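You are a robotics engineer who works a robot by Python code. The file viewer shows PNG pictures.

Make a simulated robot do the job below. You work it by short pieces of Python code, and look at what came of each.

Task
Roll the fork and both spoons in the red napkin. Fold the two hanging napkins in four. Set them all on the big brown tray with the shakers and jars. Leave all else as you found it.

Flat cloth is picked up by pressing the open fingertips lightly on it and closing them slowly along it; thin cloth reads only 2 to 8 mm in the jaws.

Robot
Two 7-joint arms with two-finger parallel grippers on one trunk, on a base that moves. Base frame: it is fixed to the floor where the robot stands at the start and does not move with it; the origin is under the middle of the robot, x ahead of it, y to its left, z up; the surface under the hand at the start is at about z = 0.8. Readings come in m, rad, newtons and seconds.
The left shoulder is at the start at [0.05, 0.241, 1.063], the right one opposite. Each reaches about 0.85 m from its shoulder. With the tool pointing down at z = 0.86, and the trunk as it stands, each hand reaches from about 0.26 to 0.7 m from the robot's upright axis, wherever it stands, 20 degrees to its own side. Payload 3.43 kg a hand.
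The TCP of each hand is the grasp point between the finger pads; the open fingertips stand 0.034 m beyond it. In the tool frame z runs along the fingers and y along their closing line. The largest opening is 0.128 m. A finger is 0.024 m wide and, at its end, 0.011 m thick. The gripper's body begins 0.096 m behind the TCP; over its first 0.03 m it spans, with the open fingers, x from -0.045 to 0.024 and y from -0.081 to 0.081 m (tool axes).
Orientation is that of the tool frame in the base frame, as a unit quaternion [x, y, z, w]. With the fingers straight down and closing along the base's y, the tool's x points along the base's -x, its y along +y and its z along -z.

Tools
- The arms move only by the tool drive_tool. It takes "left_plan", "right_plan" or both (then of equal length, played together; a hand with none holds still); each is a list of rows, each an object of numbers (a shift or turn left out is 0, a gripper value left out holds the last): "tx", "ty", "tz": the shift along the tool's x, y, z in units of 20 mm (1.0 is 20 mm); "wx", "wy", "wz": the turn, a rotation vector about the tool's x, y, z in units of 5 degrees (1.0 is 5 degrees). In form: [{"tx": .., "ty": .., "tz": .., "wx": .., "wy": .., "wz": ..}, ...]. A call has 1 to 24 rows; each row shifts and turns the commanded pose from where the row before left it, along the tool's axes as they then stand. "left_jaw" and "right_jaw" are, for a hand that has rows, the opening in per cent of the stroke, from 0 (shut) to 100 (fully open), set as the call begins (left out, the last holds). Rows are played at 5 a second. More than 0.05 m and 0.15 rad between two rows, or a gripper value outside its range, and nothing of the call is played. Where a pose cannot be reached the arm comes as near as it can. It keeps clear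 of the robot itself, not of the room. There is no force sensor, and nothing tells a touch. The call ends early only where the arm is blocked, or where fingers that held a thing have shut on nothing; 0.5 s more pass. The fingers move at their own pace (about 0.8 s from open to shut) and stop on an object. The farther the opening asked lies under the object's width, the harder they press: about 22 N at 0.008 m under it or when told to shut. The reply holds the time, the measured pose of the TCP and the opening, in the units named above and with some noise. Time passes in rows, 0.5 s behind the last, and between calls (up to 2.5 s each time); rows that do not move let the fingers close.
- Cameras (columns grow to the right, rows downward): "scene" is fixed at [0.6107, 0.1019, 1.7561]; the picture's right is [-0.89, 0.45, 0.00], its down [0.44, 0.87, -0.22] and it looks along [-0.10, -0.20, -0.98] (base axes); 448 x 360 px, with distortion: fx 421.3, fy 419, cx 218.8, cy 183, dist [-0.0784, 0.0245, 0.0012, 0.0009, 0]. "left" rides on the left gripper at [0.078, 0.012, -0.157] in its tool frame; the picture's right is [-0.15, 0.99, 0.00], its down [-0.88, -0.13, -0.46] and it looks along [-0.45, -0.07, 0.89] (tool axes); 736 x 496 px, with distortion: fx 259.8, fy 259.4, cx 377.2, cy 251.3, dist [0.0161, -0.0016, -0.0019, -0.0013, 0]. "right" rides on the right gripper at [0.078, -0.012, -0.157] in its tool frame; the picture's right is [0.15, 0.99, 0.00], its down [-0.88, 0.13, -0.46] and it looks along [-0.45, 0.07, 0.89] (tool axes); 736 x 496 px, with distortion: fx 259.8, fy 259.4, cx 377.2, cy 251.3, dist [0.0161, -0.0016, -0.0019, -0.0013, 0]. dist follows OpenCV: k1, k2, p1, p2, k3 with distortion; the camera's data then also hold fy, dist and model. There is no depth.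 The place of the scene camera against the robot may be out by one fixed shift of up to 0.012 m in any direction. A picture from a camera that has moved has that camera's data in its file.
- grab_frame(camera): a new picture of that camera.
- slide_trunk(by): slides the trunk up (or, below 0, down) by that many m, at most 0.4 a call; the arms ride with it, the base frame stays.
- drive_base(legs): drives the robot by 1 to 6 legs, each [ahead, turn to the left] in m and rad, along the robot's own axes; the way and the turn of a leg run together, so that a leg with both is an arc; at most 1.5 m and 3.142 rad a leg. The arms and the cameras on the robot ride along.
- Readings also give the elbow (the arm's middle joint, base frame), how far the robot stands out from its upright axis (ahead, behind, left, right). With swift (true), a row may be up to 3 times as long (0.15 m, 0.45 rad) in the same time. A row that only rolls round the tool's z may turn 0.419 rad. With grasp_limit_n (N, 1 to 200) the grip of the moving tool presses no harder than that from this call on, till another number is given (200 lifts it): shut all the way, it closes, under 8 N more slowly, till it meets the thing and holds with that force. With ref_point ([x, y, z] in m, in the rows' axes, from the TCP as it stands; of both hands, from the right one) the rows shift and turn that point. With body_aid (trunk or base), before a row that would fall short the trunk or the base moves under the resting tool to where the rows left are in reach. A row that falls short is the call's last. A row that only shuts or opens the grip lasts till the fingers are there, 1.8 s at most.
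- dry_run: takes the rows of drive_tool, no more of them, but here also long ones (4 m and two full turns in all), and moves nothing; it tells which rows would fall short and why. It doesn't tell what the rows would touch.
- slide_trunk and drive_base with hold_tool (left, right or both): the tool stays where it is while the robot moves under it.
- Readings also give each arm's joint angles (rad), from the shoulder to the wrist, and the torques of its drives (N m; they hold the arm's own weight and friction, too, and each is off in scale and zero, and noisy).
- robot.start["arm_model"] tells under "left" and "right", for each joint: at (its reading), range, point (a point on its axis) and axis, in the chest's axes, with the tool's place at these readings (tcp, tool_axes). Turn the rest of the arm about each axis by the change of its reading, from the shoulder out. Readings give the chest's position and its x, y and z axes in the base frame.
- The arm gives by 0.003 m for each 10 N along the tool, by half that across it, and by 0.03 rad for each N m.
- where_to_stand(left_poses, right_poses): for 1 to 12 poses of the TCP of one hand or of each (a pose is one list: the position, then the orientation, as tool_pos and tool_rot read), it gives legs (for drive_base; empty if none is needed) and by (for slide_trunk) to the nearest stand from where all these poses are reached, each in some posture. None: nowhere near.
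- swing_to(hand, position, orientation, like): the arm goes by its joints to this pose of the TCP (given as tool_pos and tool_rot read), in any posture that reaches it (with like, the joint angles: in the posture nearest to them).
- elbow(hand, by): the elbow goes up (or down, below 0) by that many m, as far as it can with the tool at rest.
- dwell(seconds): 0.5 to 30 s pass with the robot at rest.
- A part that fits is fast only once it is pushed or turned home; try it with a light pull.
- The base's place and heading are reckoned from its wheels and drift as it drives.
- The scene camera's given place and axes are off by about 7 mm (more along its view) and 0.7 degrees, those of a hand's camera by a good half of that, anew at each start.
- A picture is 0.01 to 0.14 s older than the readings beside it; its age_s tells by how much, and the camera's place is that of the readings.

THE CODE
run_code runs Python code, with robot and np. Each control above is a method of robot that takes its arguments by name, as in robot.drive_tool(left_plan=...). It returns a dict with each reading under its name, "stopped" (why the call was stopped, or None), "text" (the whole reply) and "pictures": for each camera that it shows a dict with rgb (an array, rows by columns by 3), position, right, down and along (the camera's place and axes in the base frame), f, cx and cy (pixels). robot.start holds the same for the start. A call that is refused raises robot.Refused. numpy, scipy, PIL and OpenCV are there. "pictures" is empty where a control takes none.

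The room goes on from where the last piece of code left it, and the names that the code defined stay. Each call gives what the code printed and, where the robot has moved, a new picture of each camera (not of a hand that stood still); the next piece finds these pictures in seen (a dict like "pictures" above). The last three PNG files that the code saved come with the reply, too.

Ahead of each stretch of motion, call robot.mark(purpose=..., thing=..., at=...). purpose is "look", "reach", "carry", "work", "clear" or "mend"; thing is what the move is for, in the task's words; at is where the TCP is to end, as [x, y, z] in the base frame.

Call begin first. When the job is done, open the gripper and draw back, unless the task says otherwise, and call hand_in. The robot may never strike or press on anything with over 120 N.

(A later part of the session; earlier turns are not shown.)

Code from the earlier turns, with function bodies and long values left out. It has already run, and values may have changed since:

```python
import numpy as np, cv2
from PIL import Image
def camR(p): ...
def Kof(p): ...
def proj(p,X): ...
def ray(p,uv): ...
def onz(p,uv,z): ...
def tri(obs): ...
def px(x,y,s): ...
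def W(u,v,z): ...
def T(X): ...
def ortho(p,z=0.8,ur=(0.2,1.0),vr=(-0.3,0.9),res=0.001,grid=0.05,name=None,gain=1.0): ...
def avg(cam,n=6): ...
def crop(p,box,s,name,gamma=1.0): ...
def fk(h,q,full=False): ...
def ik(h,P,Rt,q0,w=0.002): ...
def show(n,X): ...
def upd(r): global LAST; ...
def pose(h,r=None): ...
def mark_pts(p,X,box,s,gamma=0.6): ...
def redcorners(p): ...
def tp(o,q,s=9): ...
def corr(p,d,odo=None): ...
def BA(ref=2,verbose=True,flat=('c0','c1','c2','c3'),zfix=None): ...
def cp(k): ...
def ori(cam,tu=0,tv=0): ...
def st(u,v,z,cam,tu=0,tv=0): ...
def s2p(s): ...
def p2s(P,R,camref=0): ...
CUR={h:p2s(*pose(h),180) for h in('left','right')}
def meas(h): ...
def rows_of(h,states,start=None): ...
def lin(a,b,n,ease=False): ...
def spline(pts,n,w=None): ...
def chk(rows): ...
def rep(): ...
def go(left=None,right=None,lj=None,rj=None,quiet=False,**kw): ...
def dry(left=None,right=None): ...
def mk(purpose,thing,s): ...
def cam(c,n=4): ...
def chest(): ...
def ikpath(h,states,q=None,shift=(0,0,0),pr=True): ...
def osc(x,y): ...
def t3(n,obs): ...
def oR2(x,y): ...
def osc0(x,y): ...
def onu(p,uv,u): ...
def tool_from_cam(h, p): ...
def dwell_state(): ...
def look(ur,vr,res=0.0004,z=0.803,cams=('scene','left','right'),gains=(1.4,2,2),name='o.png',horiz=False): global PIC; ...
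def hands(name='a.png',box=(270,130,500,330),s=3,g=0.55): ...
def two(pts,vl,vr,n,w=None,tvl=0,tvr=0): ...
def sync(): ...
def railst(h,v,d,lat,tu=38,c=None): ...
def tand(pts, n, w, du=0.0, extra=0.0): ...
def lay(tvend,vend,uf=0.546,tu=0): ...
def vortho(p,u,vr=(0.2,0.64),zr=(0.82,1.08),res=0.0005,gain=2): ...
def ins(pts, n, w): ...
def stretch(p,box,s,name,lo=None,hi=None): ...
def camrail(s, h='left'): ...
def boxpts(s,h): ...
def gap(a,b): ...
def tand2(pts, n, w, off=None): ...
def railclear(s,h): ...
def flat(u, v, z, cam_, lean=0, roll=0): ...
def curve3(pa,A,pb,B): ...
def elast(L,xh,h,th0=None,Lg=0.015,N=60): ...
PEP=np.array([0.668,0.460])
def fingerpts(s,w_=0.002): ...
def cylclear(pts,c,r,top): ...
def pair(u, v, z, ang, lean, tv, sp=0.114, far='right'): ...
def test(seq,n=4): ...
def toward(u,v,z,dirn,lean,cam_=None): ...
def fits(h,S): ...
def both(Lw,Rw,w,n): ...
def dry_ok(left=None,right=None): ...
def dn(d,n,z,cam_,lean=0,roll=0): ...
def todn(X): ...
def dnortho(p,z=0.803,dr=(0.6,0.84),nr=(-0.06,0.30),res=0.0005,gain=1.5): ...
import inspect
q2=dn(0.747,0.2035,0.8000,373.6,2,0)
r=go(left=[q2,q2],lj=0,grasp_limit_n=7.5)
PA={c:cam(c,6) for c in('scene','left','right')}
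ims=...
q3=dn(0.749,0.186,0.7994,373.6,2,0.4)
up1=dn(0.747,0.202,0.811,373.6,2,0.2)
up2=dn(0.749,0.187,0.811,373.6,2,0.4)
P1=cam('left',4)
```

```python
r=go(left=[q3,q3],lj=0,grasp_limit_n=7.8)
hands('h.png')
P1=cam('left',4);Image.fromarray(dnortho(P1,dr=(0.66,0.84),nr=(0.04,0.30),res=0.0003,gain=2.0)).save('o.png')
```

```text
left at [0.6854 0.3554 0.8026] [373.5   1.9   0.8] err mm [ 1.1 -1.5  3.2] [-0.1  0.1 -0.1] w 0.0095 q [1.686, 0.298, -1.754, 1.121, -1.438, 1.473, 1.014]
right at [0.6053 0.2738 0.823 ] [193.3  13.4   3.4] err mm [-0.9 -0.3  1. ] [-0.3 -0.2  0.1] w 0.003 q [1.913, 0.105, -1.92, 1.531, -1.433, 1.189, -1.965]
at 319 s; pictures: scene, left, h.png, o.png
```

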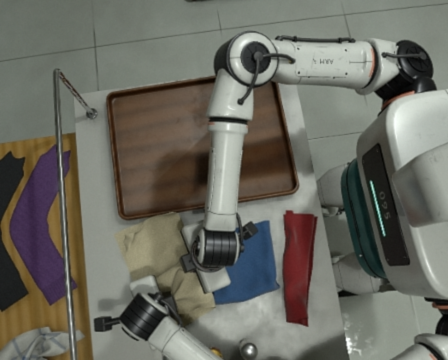

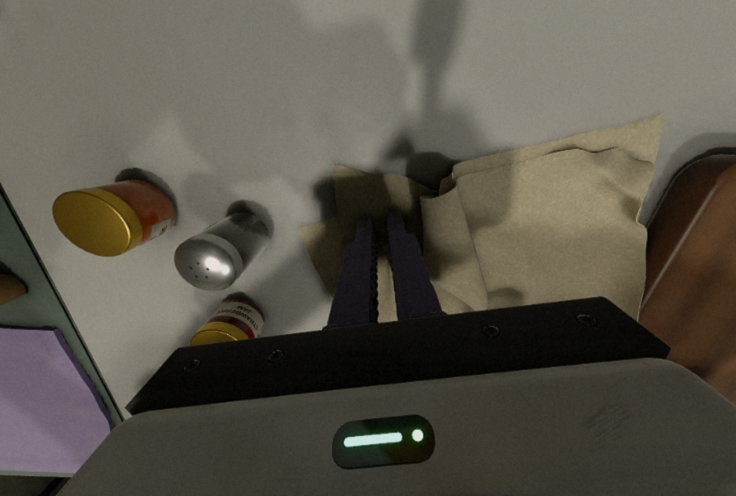

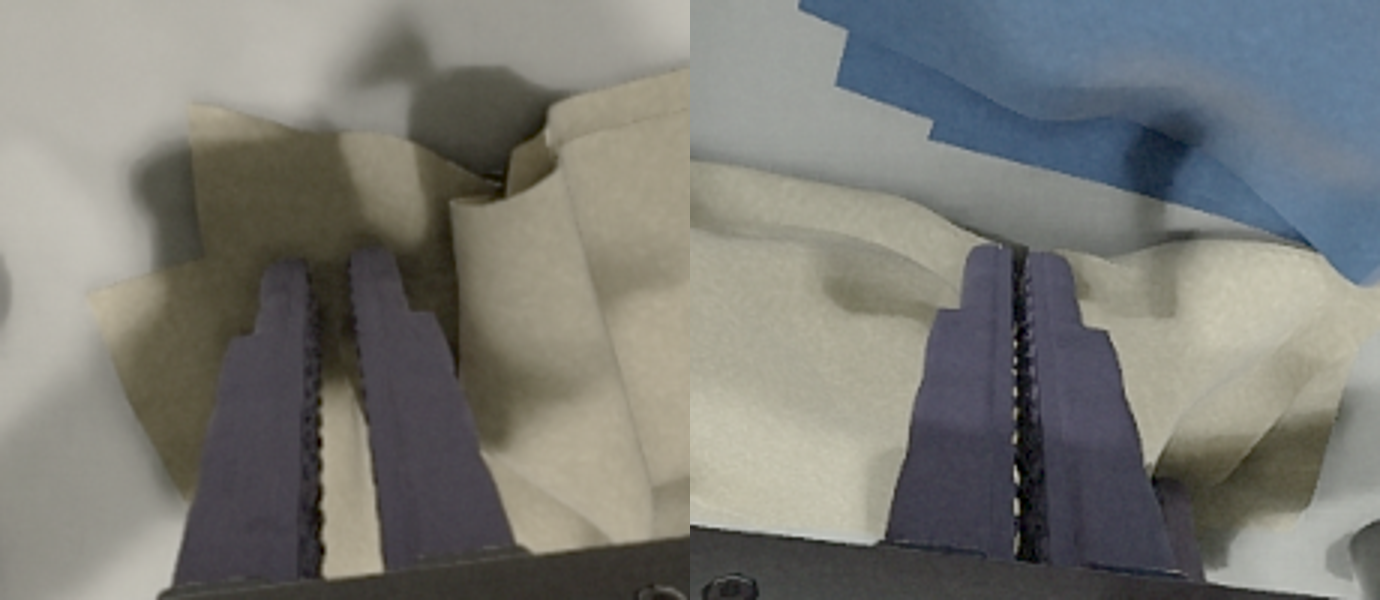

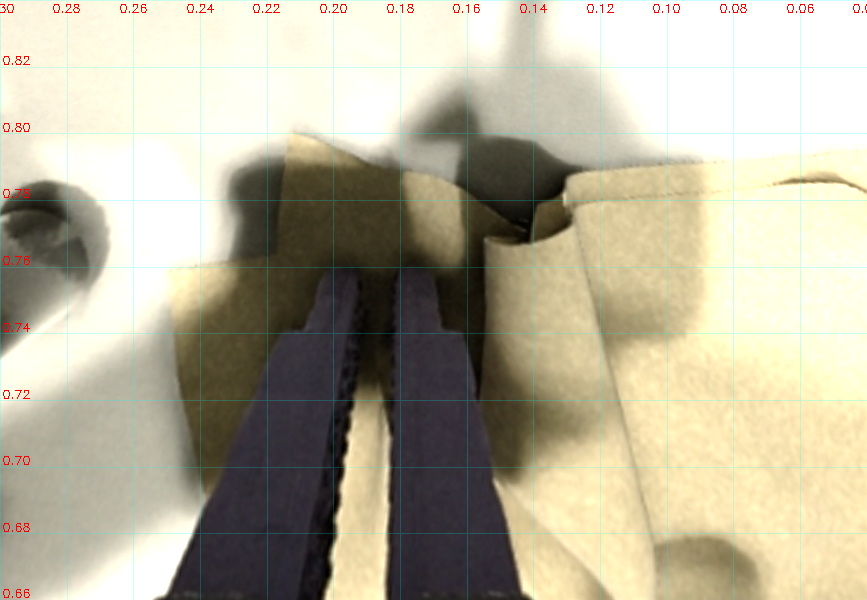

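```python
r=go(left=[q3,q3],lj=0,grasp_limit_n=200)
hands('h.png')
P1=cam('left',4);Image.fromarray(dnortho(P1,dr=(0.66,0.84),nr=(0.04,0.30),res=0.0003,gain=2.0)).save('o.png')
```

```text
left at [0.6854 0.3551 0.8026] [373.5   1.9   0.8] err mm [ 1.1 -1.8  3.2] [-0.1  0.1 -0.1] w 0.0019 q [1.686, 0.298, -1.754, 1.121, -1.438, 1.471, 1.016]
right at [0.6053 0.274  0.823 ] [193.4  13.3   3.5] err mm [-0.9 -0.1  1. ] [-0.2 -0.3  0.2] w 0.003 q [1.913, 0.105, -1.918, 1.531, -1.433, 1.189, -1.965]
at 320 s; pictures: scene, left, h.png, o.png
```

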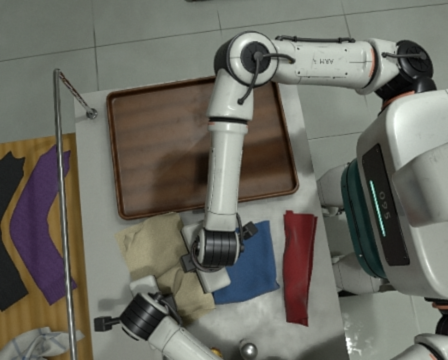

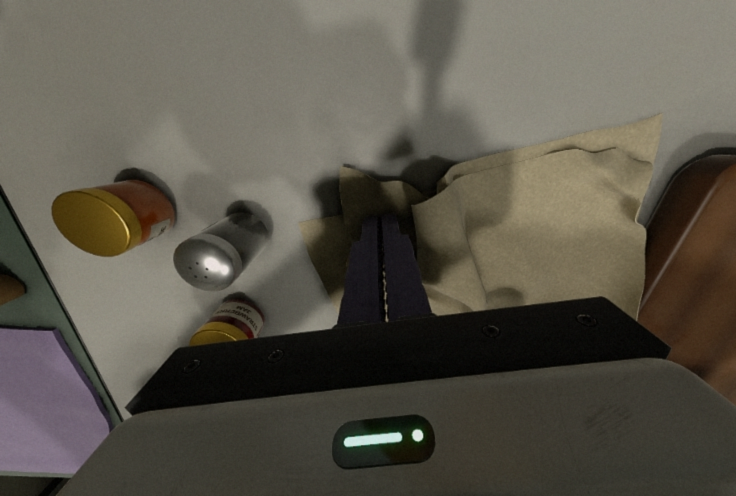

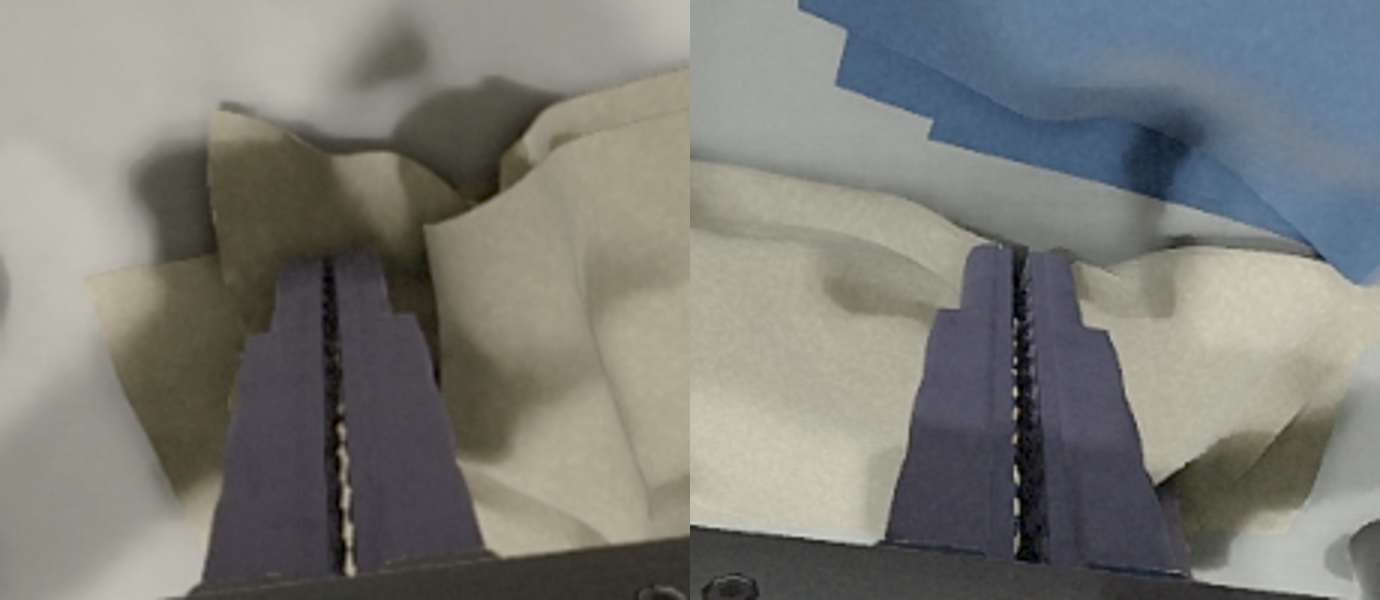

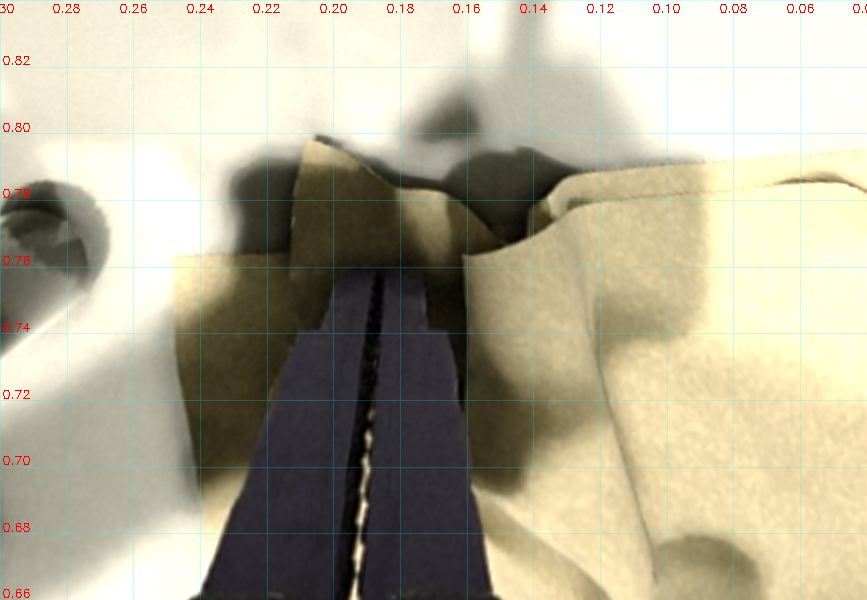

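```python
a1=dn(0.746,0.186,0.825,373.6,2,0);a2=dn(0.738,0.194,0.842,376,2,0)
print(camrail(a1),camrail(a2),gap(a2,CUR['right']))
mk('mend','beige napkin corner',dn(0.73,0.207,0.806,385,2,0))
Lp,_=both([a1,a2],None,[1,1],7)
go(left=Lp)
hands('h.png')
P1=cam('left',4);P2=cam('scene',4);Image.fromarray(np.vstack([dnortho(P1,dr=(0.66,0.84),nr=(0.0,0.30),res=0.0003,gain=2.0),dnortho(P2,dr=(0.60,0.84),nr=(0.0,0.30),res=0.0003,gain=1.4)])).save('o.png')
```

```text
0.020315742675276964 0.02939034170876026 0.028495852793514916
left at [0.6723 0.3604 0.8437] [375.9   1.9   0.2] err mm [ 0.6 -1.6  1.7] [-0.1 -0.1 -0.3] w 0.002 q [1.758, 0.353, -1.724, 1.204, -1.403, 1.531, 1.087]
right at [0.6056 0.274  0.823 ] [193.4  13.3   3.5] err mm [-0.6 -0.1  1. ] [-0.2 -0.3  0.2] w 0.003 q [1.913, 0.105, -1.918, 1.532, -1.433, 1.187, -1.965]
at 322 s; pictures: scene, left, h.png, o.png
```

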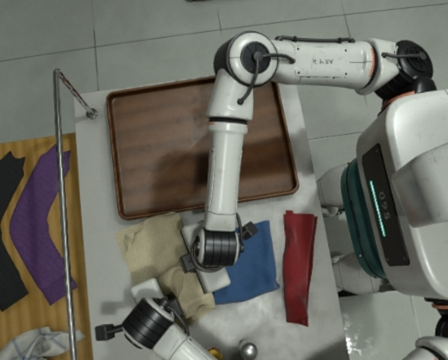

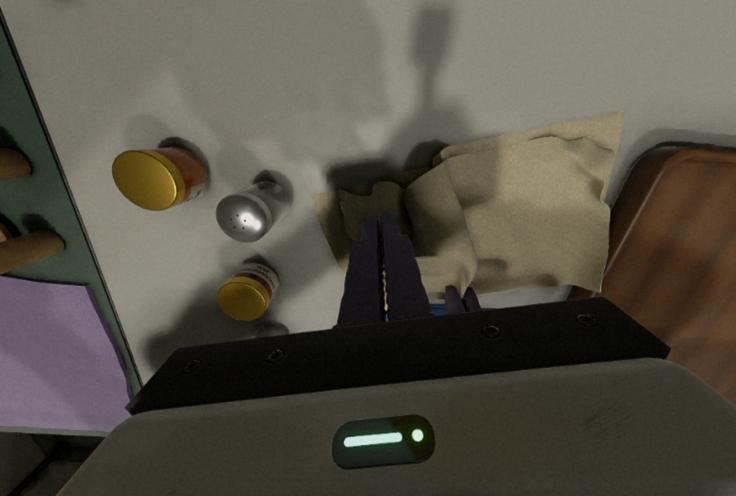

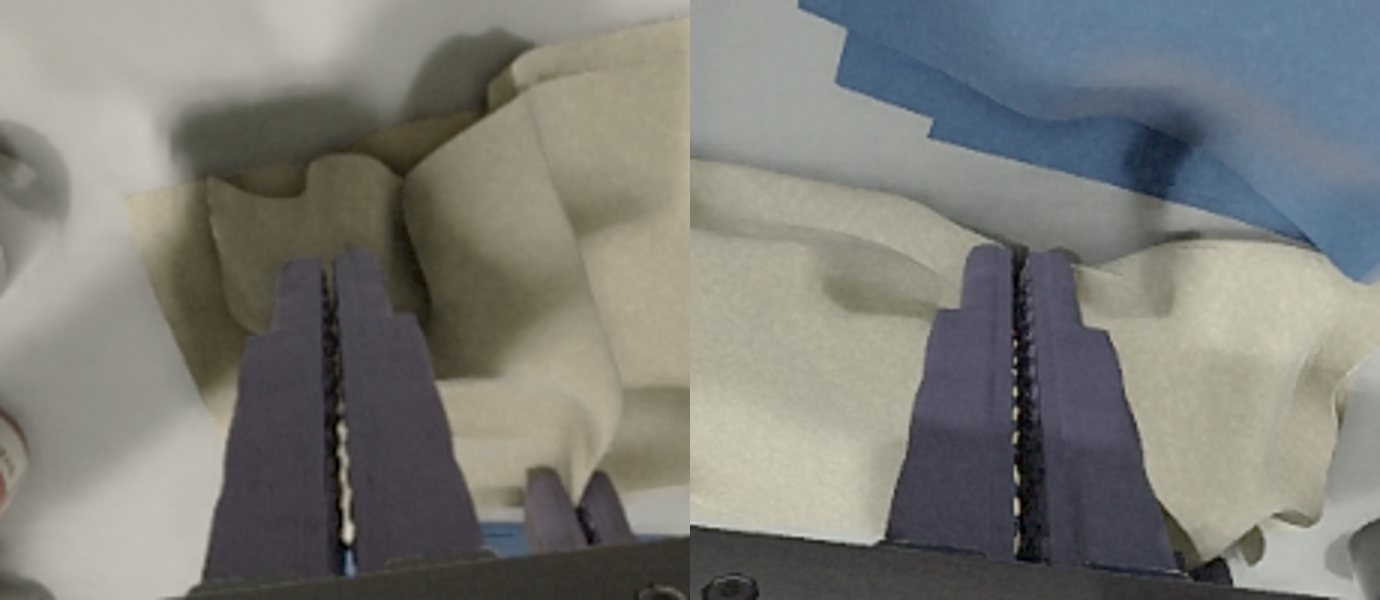

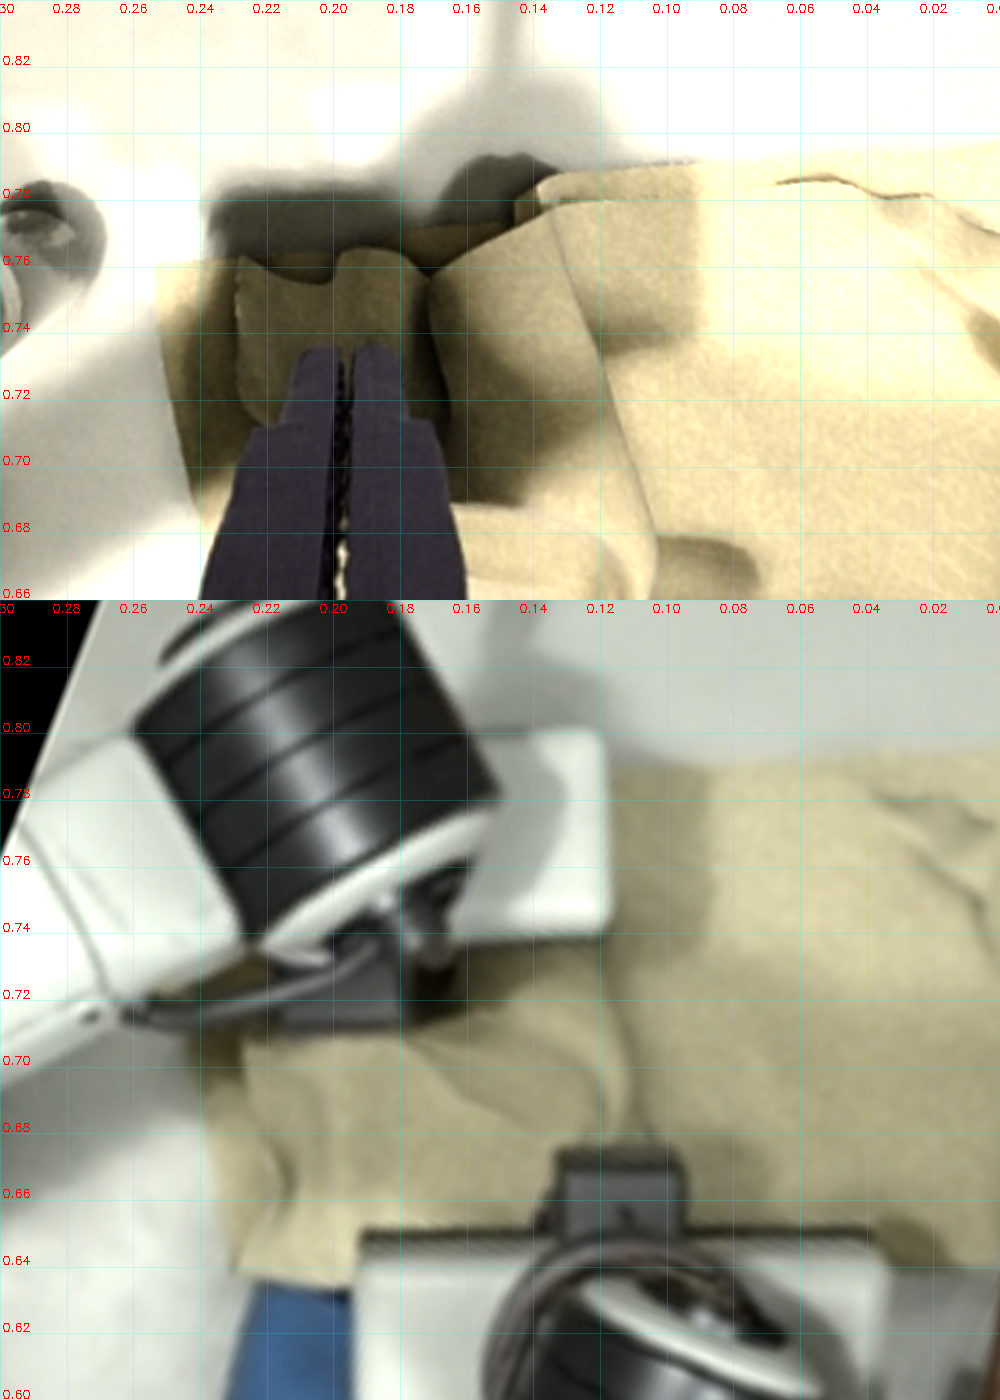

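```python
a3=dn(0.727,0.209,0.834,383,2,0);a4=dn(0.721,0.2155,0.814,388,1,0)
print(camrail(a4),gap(a3,CUR['right']),gap(a4,CUR['right']))
Lp,_=both([a3,a4],None,[1,1],7)
if min(gap(s,CUR['right']) for s in Lp)>0.011:
    go(left=Lp)
    hands('h.png')
    P1=cam('left',4);P2=cam('scene',4);Image.fromarray(np.vstack([dnortho(P1,dr=(0.66,0.84),nr=(0.0,0.30),res=0.0003,gain=2.0),dnortho(P2,dr=(0.60,0.84),nr=(0.0,0.30),res=0.0003,gain=1.4)])).save('o.png')
```

```text
0.04963806002965899 0.013643069179667046 0.018541271322585026
left at [0.6512 0.3771 0.8156] [388.    1.    0.3] err mm [ 1.1 -1.9  1.6] [-0.   0.   0.1] w 0.0023 q [1.73, 0.436, -1.752, 1.333, -1.421, 1.487, 1.34]
right at [0.6054 0.274  0.8227] [193.4  13.2   3.5] err mm [-0.8 -0.   0.7] [-0.2 -0.4  0.2] w 0.003 q [1.913, 0.105, -1.918, 1.531, -1.433, 1.187, -1.965]
at 323 s; pictures: scene, left, h.png, o.png
```

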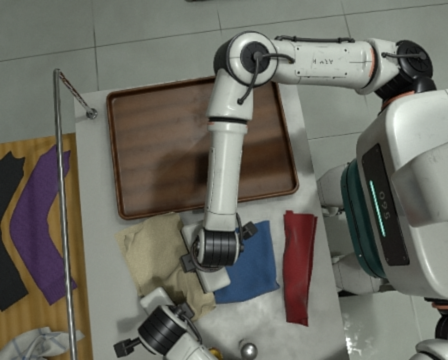

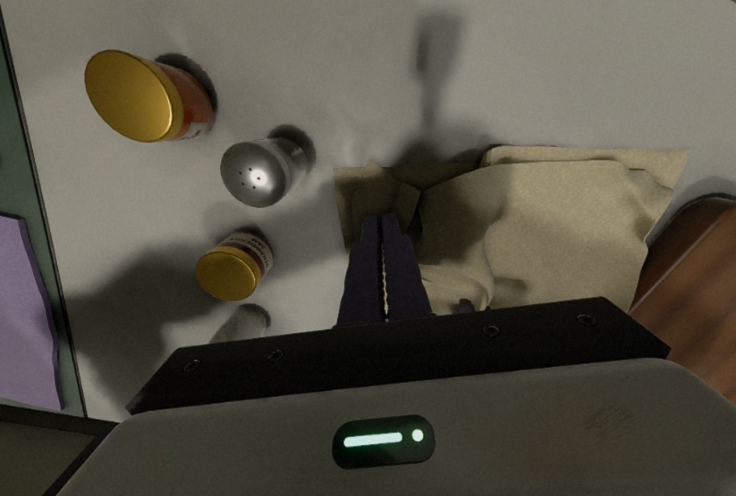

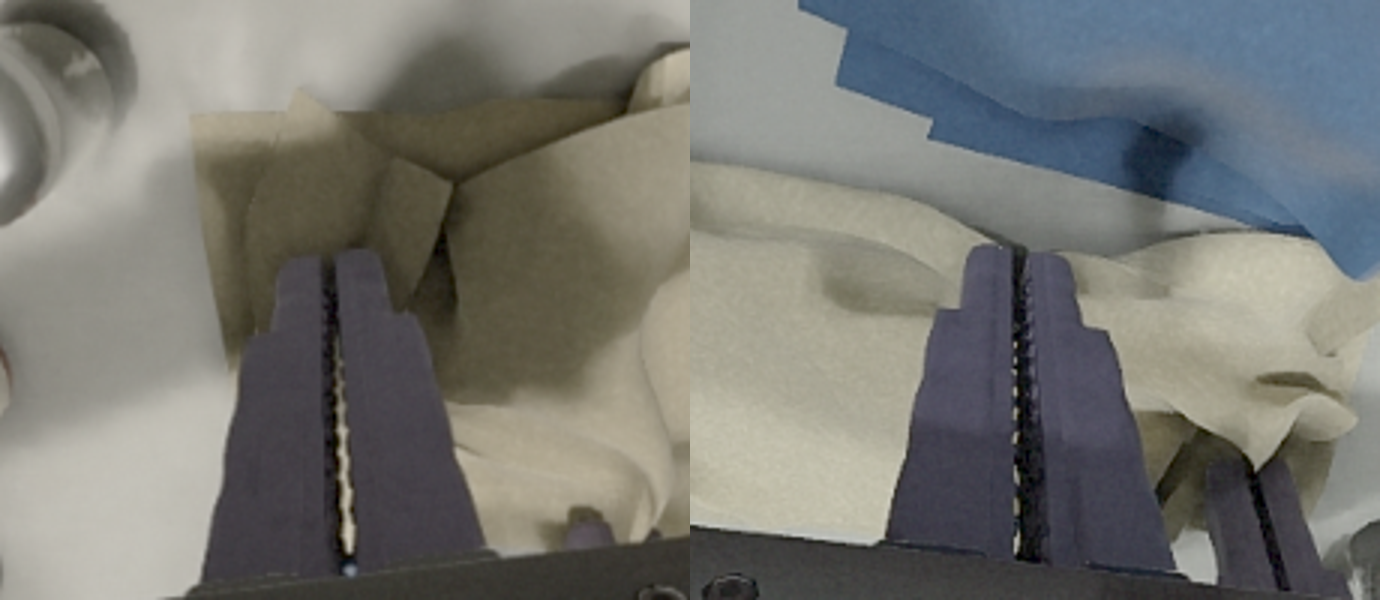

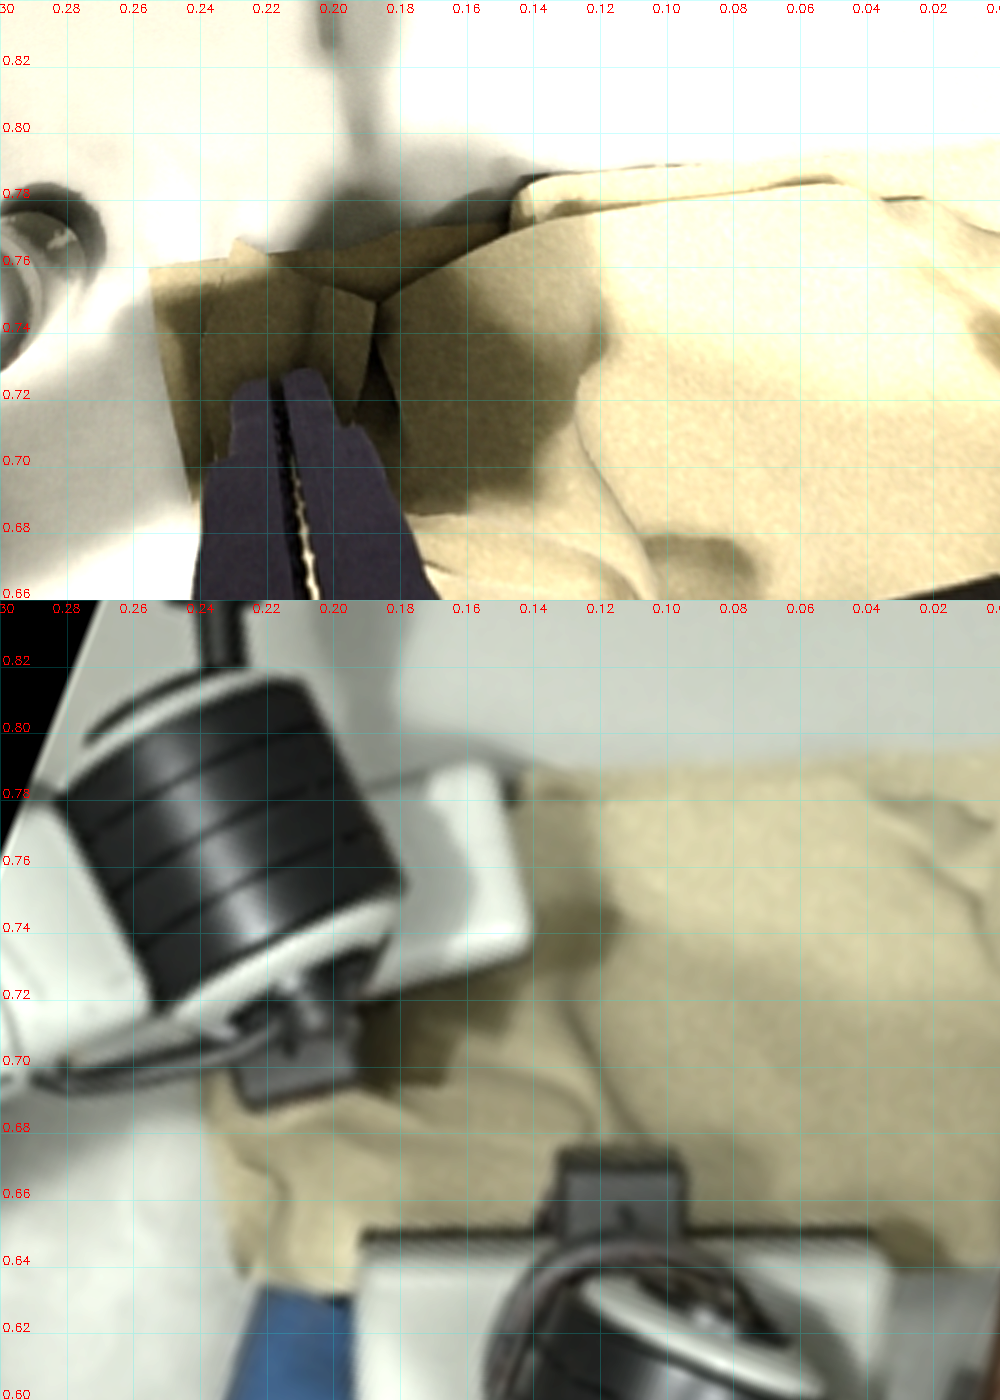

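```python
b1=dn(0.7205,0.2165,0.8022,388,1,0);b2=dn(0.7205,0.2185,0.8022,388,1,0)
b3=dn(0.723,0.216,0.822,387,2,0);b4=dn(0.742,0.185,0.845,379,6,0)
for d_,l_ in((0.762,10),(0.762,12),(0.765,12),(0.768,12),(0.768,14)):
    s=dn(d_,0.135,0.801,373.6,l_,0);s2=s.copy();s2[2]=0.84
    print(d_,l_,round(camrail(s),4),round(camrail(s2),4),round(gap(s,CUR['right']),4),round(gap(s2,CUR['right']),4))
print(cylclear(fingerpts(b2,0.028),PEP,0.017,0.876),[round(gap(s,CUR['right']),4) for s in(b1,b3,b4)])
```

```text
0.762 10 0.0251 0.018 0.0184 0.0244
0.762 12 0.0319 0.0246 0.0119 0.0184
0.765 12 0.029 0.0217 0.0135 0.0209
0.768 12 0.0262 0.0188 0.0155 0.0235
0.768 14 0.0334 0.0257 0.011 0.0185
0.026606152370479218 [np.float64(0.0109), np.float64(0.0127), np.float64(0.0192)]
at 323 s; pictures: none, as the robot has not moved
```

```python
b1=dn(0.7215,0.2165,0.8020,388,0,0);b2=dn(0.7215,0.2185,0.8020,388,0,0)
b3=dn(0.725,0.216,0.822,387,1,0);b4=dn(0.745,0.18,0.845,378,6,0);b5=dn(0.762,0.142,0.842,373.6,10,0)
print([round(gap(s,CUR['right']),4) for s in(b1,b3,b4,b5)])
go(left=lin(CUR['left'],b1,3),quiet=True)
mk('clear','beige napkin corner',b3)
go(left=[b2,b2],lj=26,grasp_limit_n=20)
mk('reach','beige napkin',dn(0.762,0.135,0.801,373.6,10,0))
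Lp,_=both([b3,b4,b5],None,[1,1.2,1.2],10)
go(left=Lp[:3],quiet=True);go(left=Lp[3:],lj=48)
hands('h.png')
P1=cam('left',4);P2=cam('scene',4);Image.fromarray(np.vstack([dnortho(P1,dr=(0.64,0.84),nr=(-0.03,0.29),res=0.0003,gain=1.8),dnortho(P2,dr=(0.60,0.84),nr=(-0.03,0.29),res=0.0003,gain=1.4)])).save('o.png')
```

```text
[np.float64(0.0144), np.float64(0.0157), np.float64(0.0221), np.float64(0.0282)]
left at [0.6509 0.3809 0.8034] [388.1   0.    0.3] err mm [ 1.  -1.1  1.4] [0.1 0.  0.3] w 0.0264 q [1.705, 0.436, -1.758, 1.314, -1.421, 1.48, 1.323]
right at [0.6056 0.2735 0.8228] [193.3  13.3   3.3] err mm [-0.6 -0.6  0.8] [-0.3 -0.3  0.1] w 0.003 q [1.913, 0.105, -1.92, 1.531, -1.433, 1.189, -1.965]
left at [0.7071 0.3152 0.8436] [373.5   9.6   2.7] err mm [-0.2 -2.   1.6] [-0.1 -0.1  0.3] w 0.0484 q [1.754, 0.206, -1.738, 1.119, -1.511, 1.463, 1.117]
right at [0.6054 0.2736 0.8228] [193.3  13.3   3.3] err mm [-0.8 -0.4  0.8] [-0.3 -0.3  0.1] w 0.003 q [1.913, 0.105, -1.92, 1.531, -1.433, 1.189, -1.965]
at 328 s; pictures: scene, left, h.png, o.png
```

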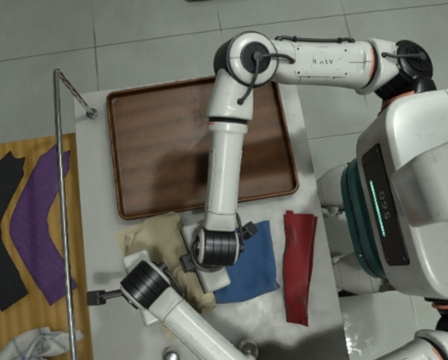

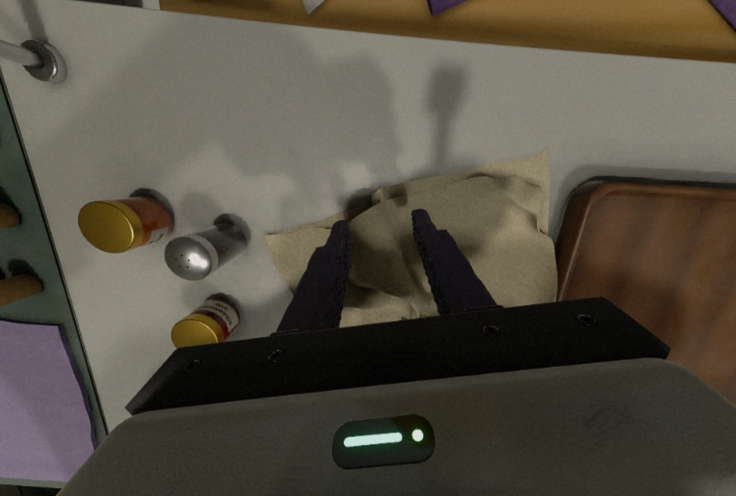

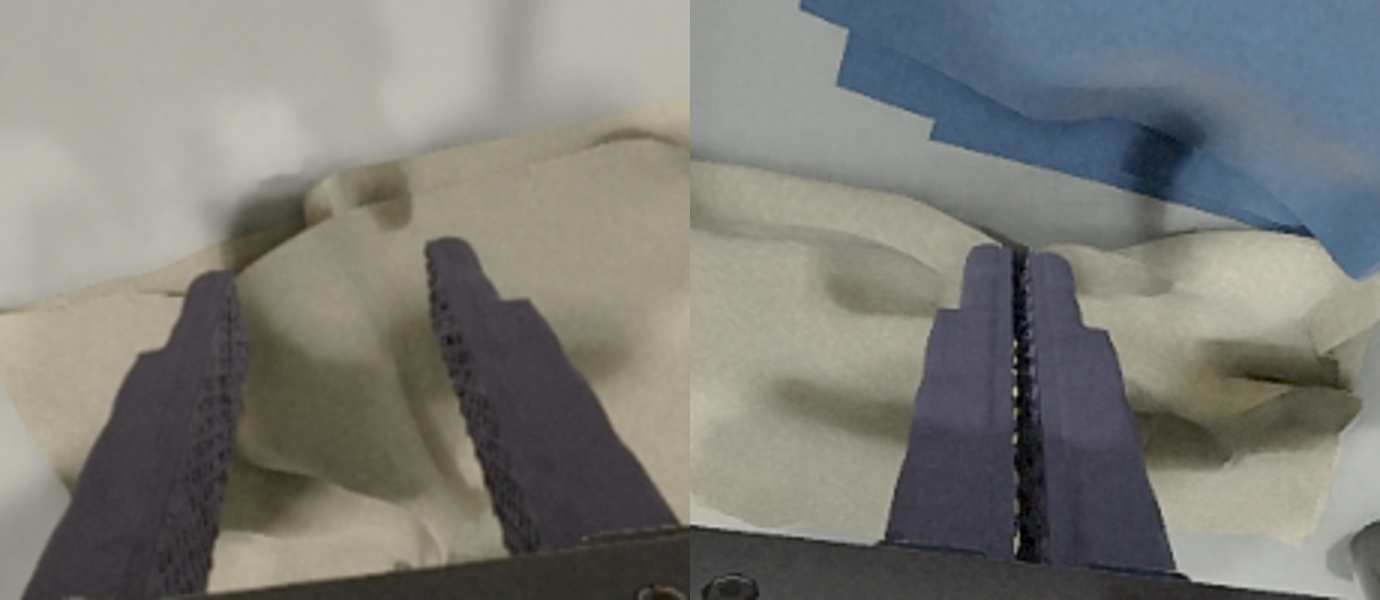

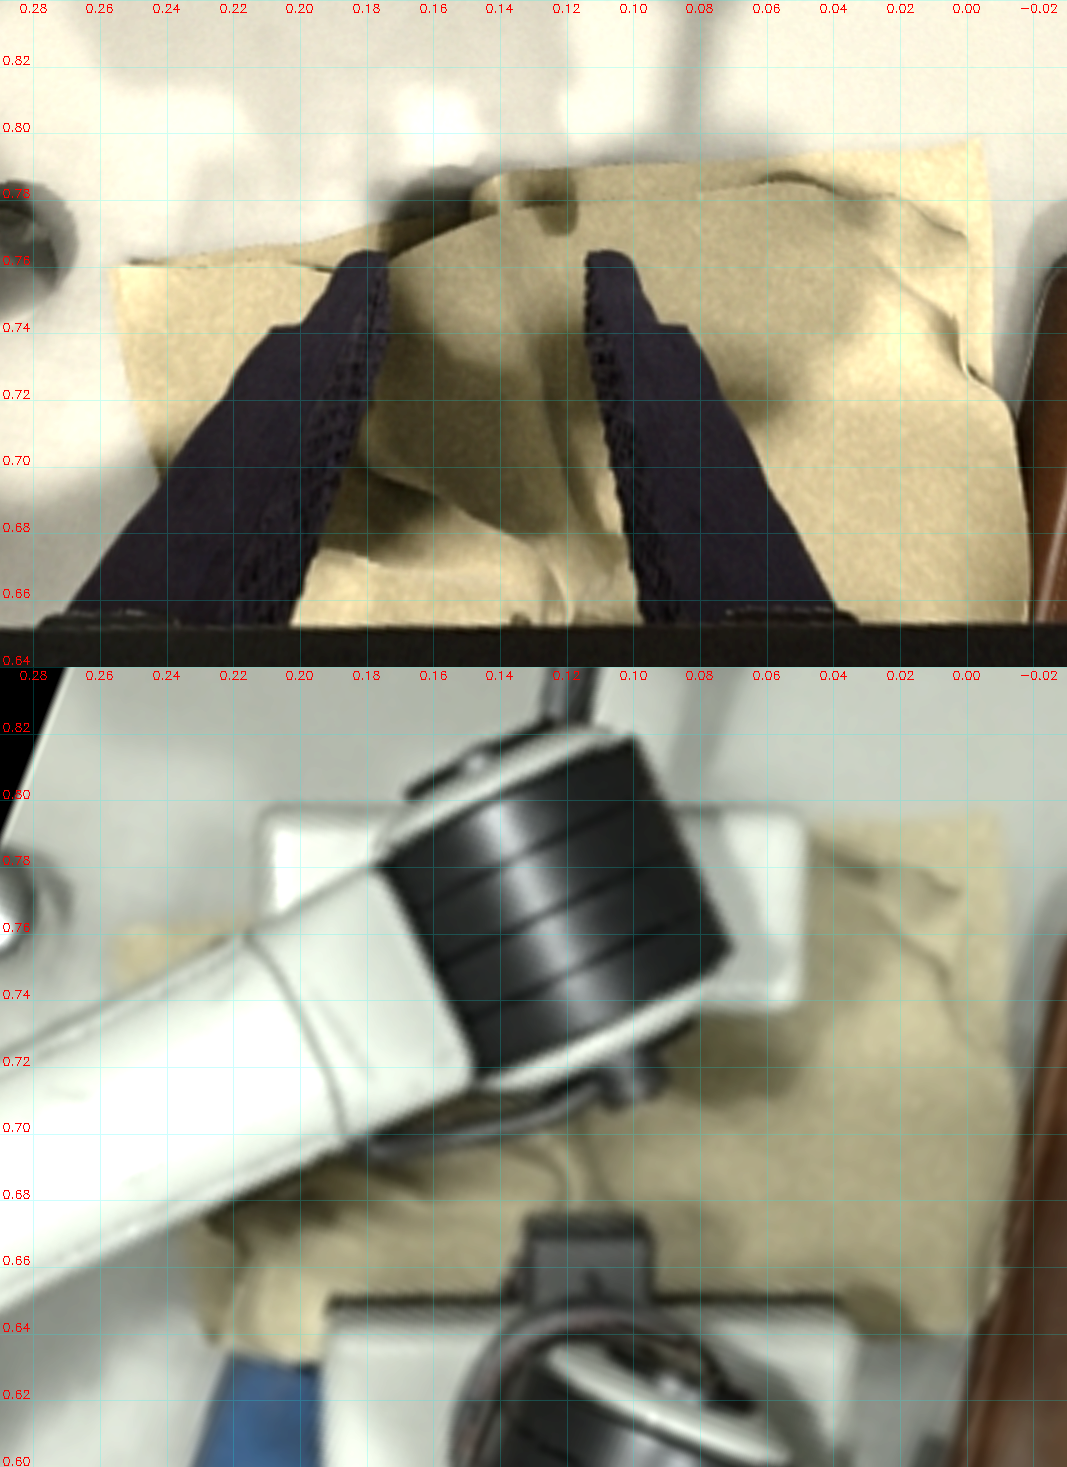

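```python
q4=dn(0.7615,0.136,0.8012,373.6,10,0.2)
Lp,_=both([dn(0.7615,0.137,0.82,373.6,10,0.2),q4],None,[1,1.3],7)
go(left=Lp,lj=46)
hands('h.png')
P1=cam('left',4);Image.fromarray(dnortho(P1,dr=(0.64,0.84),nr=(-0.03,0.29),res=0.0003,gain=1.8)).save('o.png')
```

```text
left at [0.7086 0.3099 0.8047] [373.6   9.6   2.7] err mm [ 0.5 -1.3  3.5] [ 0.  -0.   0.1] w 0.0454 q [1.691, 0.188, -1.765, 1.11, -1.55, 1.401, 1.136]
right at [0.6053 0.2737 0.823 ] [193.3  13.3   3.3] err mm [-0.9 -0.4  1. ] [-0.3 -0.3  0.1] w 0.003 q [1.913, 0.105, -1.92, 1.531, -1.433, 1.189, -1.965]
at 330 s; pictures: scene, left, h.png, o.png
```

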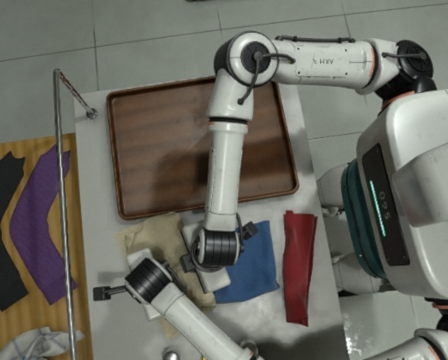

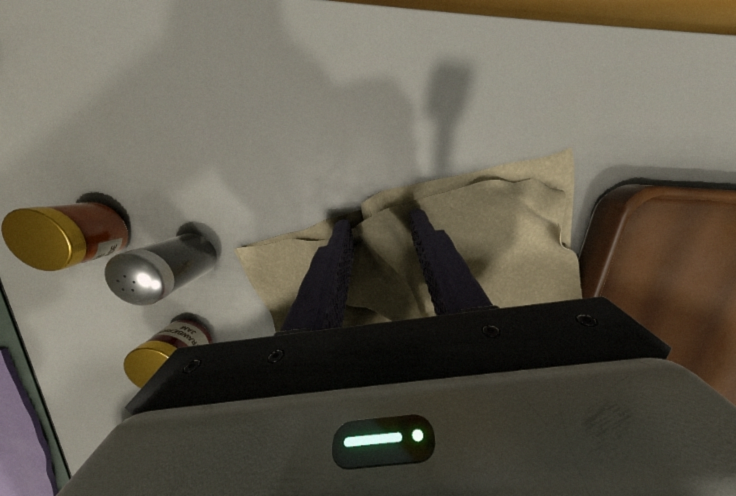

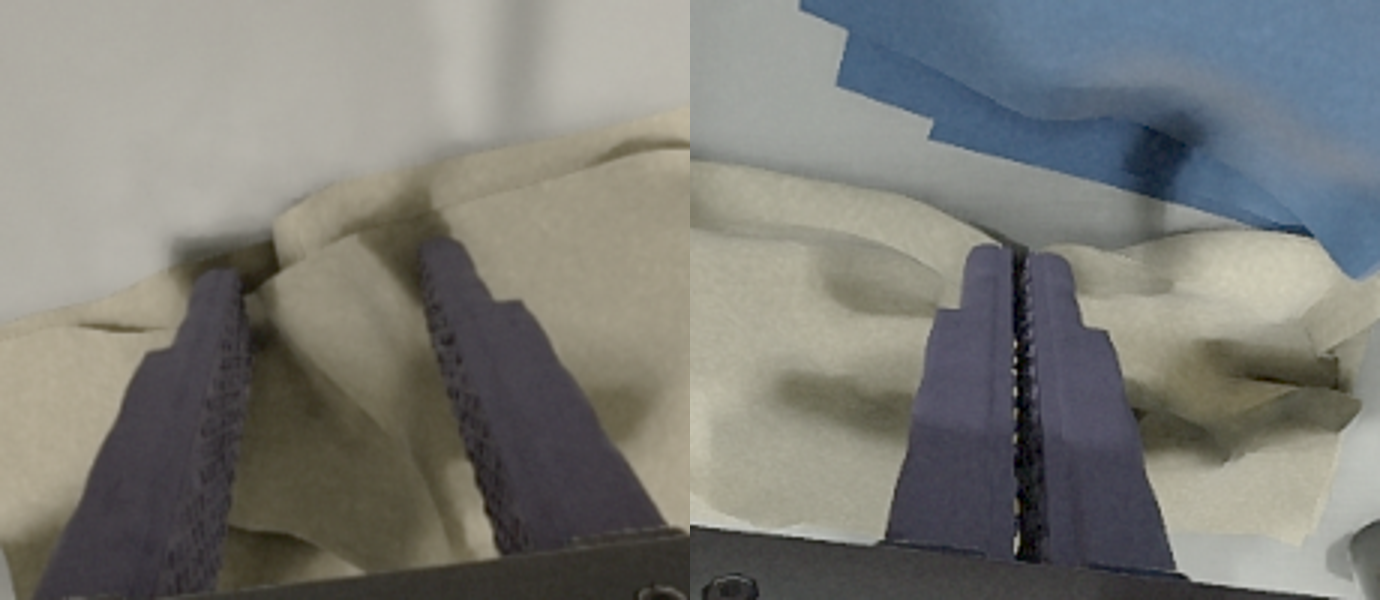

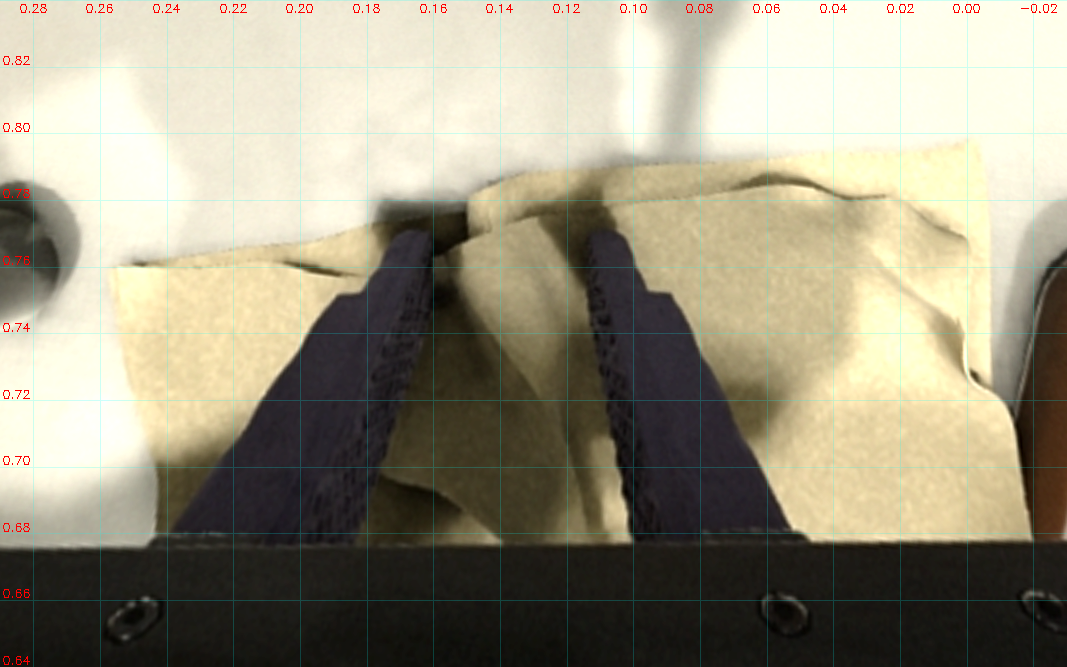

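```python
go(left=[q4,q4],lj=0,grasp_limit_n=7.8)
hands('h.png')
P1=cam('left',4);Image.fromarray(dnortho(P1,dr=(0.64,0.84),nr=(-0.03,0.29),res=0.0003,gain=1.8)).save('o.png')
```

```text
left at [0.7087 0.3094 0.8044] [373.5   9.7   2.6] err mm [ 0.5 -1.9  3.2] [-0.1 -0.   0. ] w 0.004 q [1.689, 0.188, -1.763, 1.11, -1.55, 1.4, 1.136]
right at [0.6052 0.2737 0.8229] [193.3  13.3   3.3] err mm [-1.  -0.4  0.9] [-0.3 -0.3  0.1] w 0.003 q [1.913, 0.105, -1.92, 1.531, -1.433, 1.189, -1.965]
at 333 s; pictures: scene, left, h.png, o.png
```

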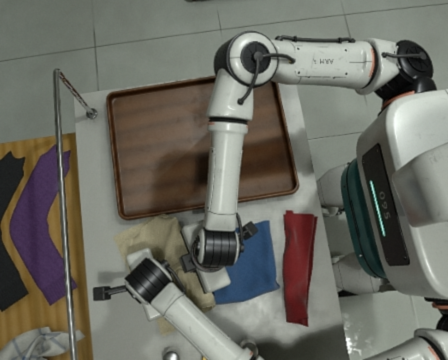

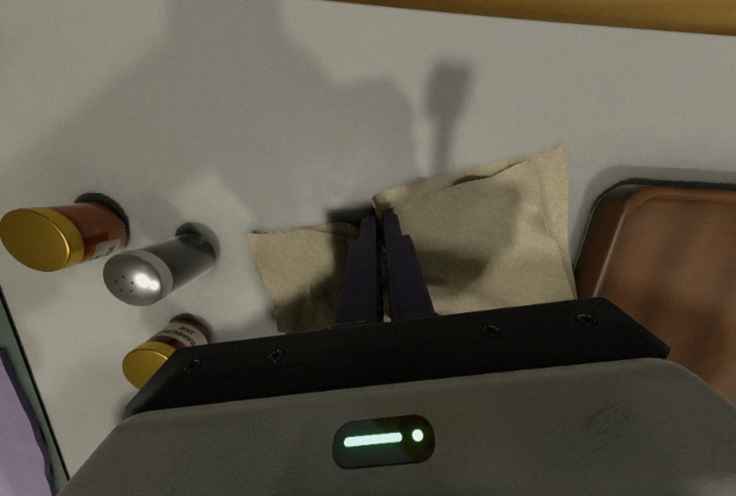

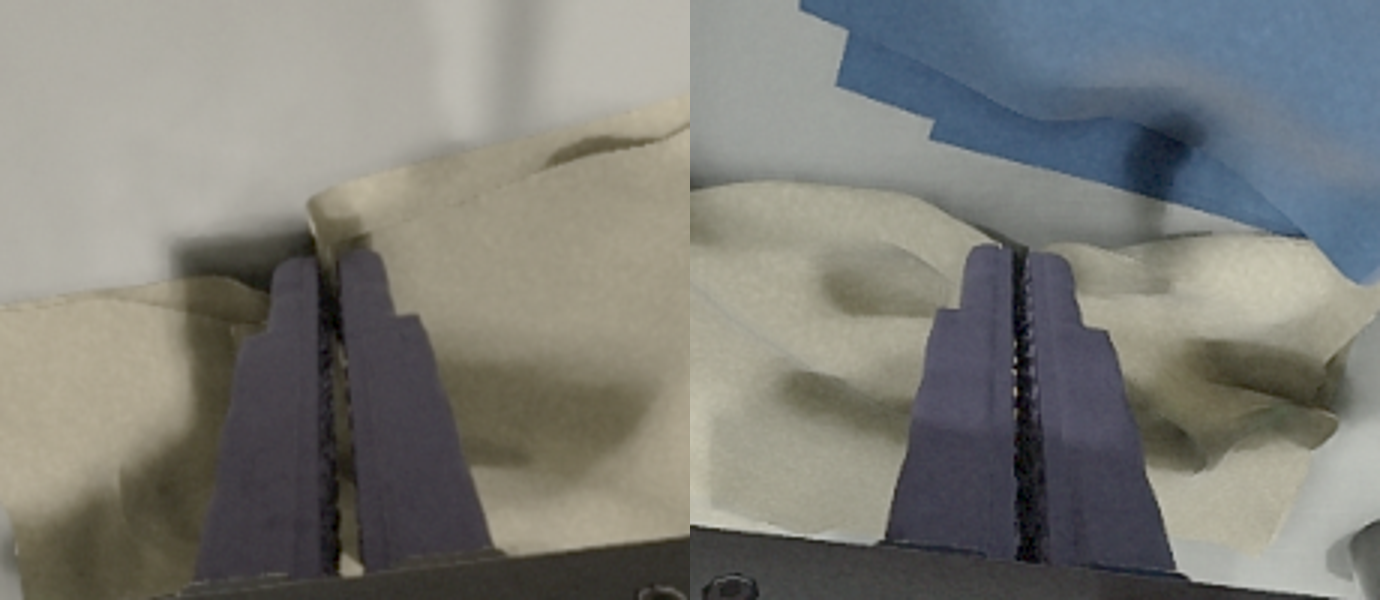

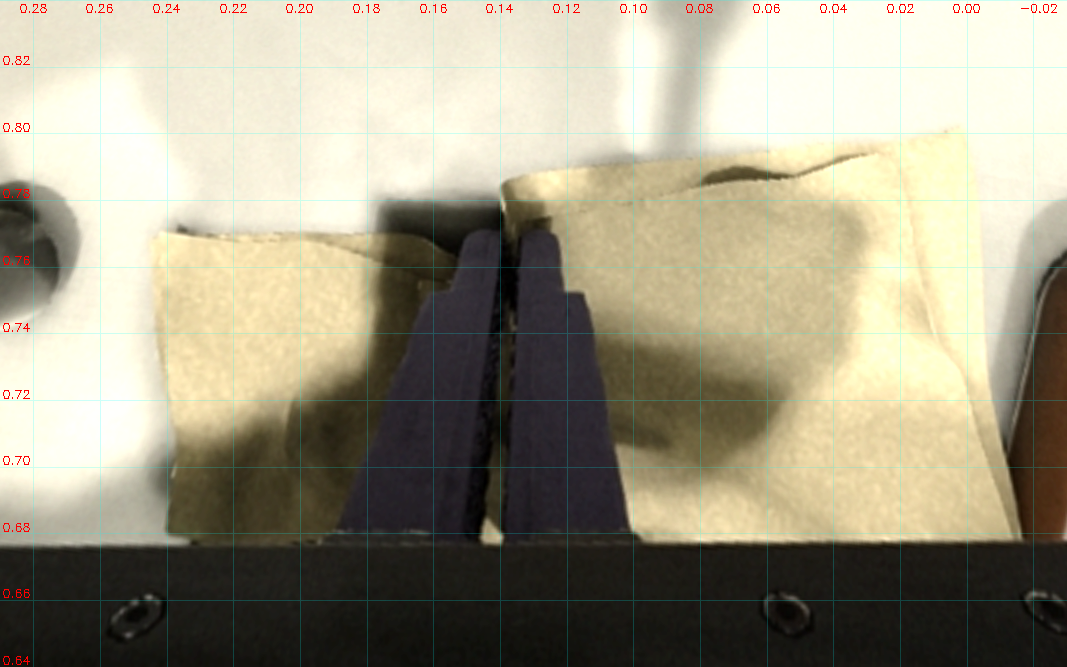

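```python
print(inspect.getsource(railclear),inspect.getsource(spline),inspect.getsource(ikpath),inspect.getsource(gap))
def duo(u,v,z,ang,tu,tv,sp=0.107,dz=0.01,dtu=2.0,dtv=0,camo=0):
    a=np.radians(ang)
    return st(u,v,z,360+ang+camo,tu,tv),st(u-sp*np.cos(a),v-sp*np.sin(a),z+dz,180+ang+camo,tu+dtu,tv+dtv)
Wp=[duo(0.707,0.308,0.855,18.5,12.5,2.8,0.1075,0.014,2.5,0,-5),duo(0.706,0.298,0.915,15,14,1,0.107,0.011,2,0,-3),duo(0.706,0.27,0.955,9,15,-3,0.107,0.01,2,0,-1)]
Lp,Rp=both([w[0] for w in Wp],[w[1] for w in Wp],[1,1,1],14)
print(len(Lp),[round(camrail(s),3) for s in Lp],[round(railclear(s,'left'),3) for s in Lp],[round(gap(a,b),3) for a,b in zip(Lp,Rp)])
dry_ok(Lp,Rp)
```

```text
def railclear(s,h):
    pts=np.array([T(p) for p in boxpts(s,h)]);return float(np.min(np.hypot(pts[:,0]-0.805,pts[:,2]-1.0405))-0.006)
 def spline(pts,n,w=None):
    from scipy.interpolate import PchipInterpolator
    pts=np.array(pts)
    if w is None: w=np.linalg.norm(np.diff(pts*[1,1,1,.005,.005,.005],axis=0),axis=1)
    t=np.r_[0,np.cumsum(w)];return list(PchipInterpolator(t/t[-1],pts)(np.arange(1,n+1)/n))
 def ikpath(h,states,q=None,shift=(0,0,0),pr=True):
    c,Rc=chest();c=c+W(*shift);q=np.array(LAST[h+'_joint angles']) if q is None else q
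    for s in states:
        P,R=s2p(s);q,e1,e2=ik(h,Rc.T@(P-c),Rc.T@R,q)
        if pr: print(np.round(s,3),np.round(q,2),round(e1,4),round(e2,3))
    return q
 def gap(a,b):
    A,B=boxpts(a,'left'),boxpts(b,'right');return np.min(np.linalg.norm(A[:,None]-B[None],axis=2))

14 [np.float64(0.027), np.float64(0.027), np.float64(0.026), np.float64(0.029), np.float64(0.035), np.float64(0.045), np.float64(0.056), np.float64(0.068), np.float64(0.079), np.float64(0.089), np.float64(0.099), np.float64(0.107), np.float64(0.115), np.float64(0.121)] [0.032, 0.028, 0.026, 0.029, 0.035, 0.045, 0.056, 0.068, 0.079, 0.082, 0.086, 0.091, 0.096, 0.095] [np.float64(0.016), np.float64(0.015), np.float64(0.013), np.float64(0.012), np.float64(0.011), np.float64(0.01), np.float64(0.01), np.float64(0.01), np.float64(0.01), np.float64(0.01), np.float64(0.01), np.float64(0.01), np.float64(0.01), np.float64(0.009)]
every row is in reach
at 333 s; pictures: scene
```

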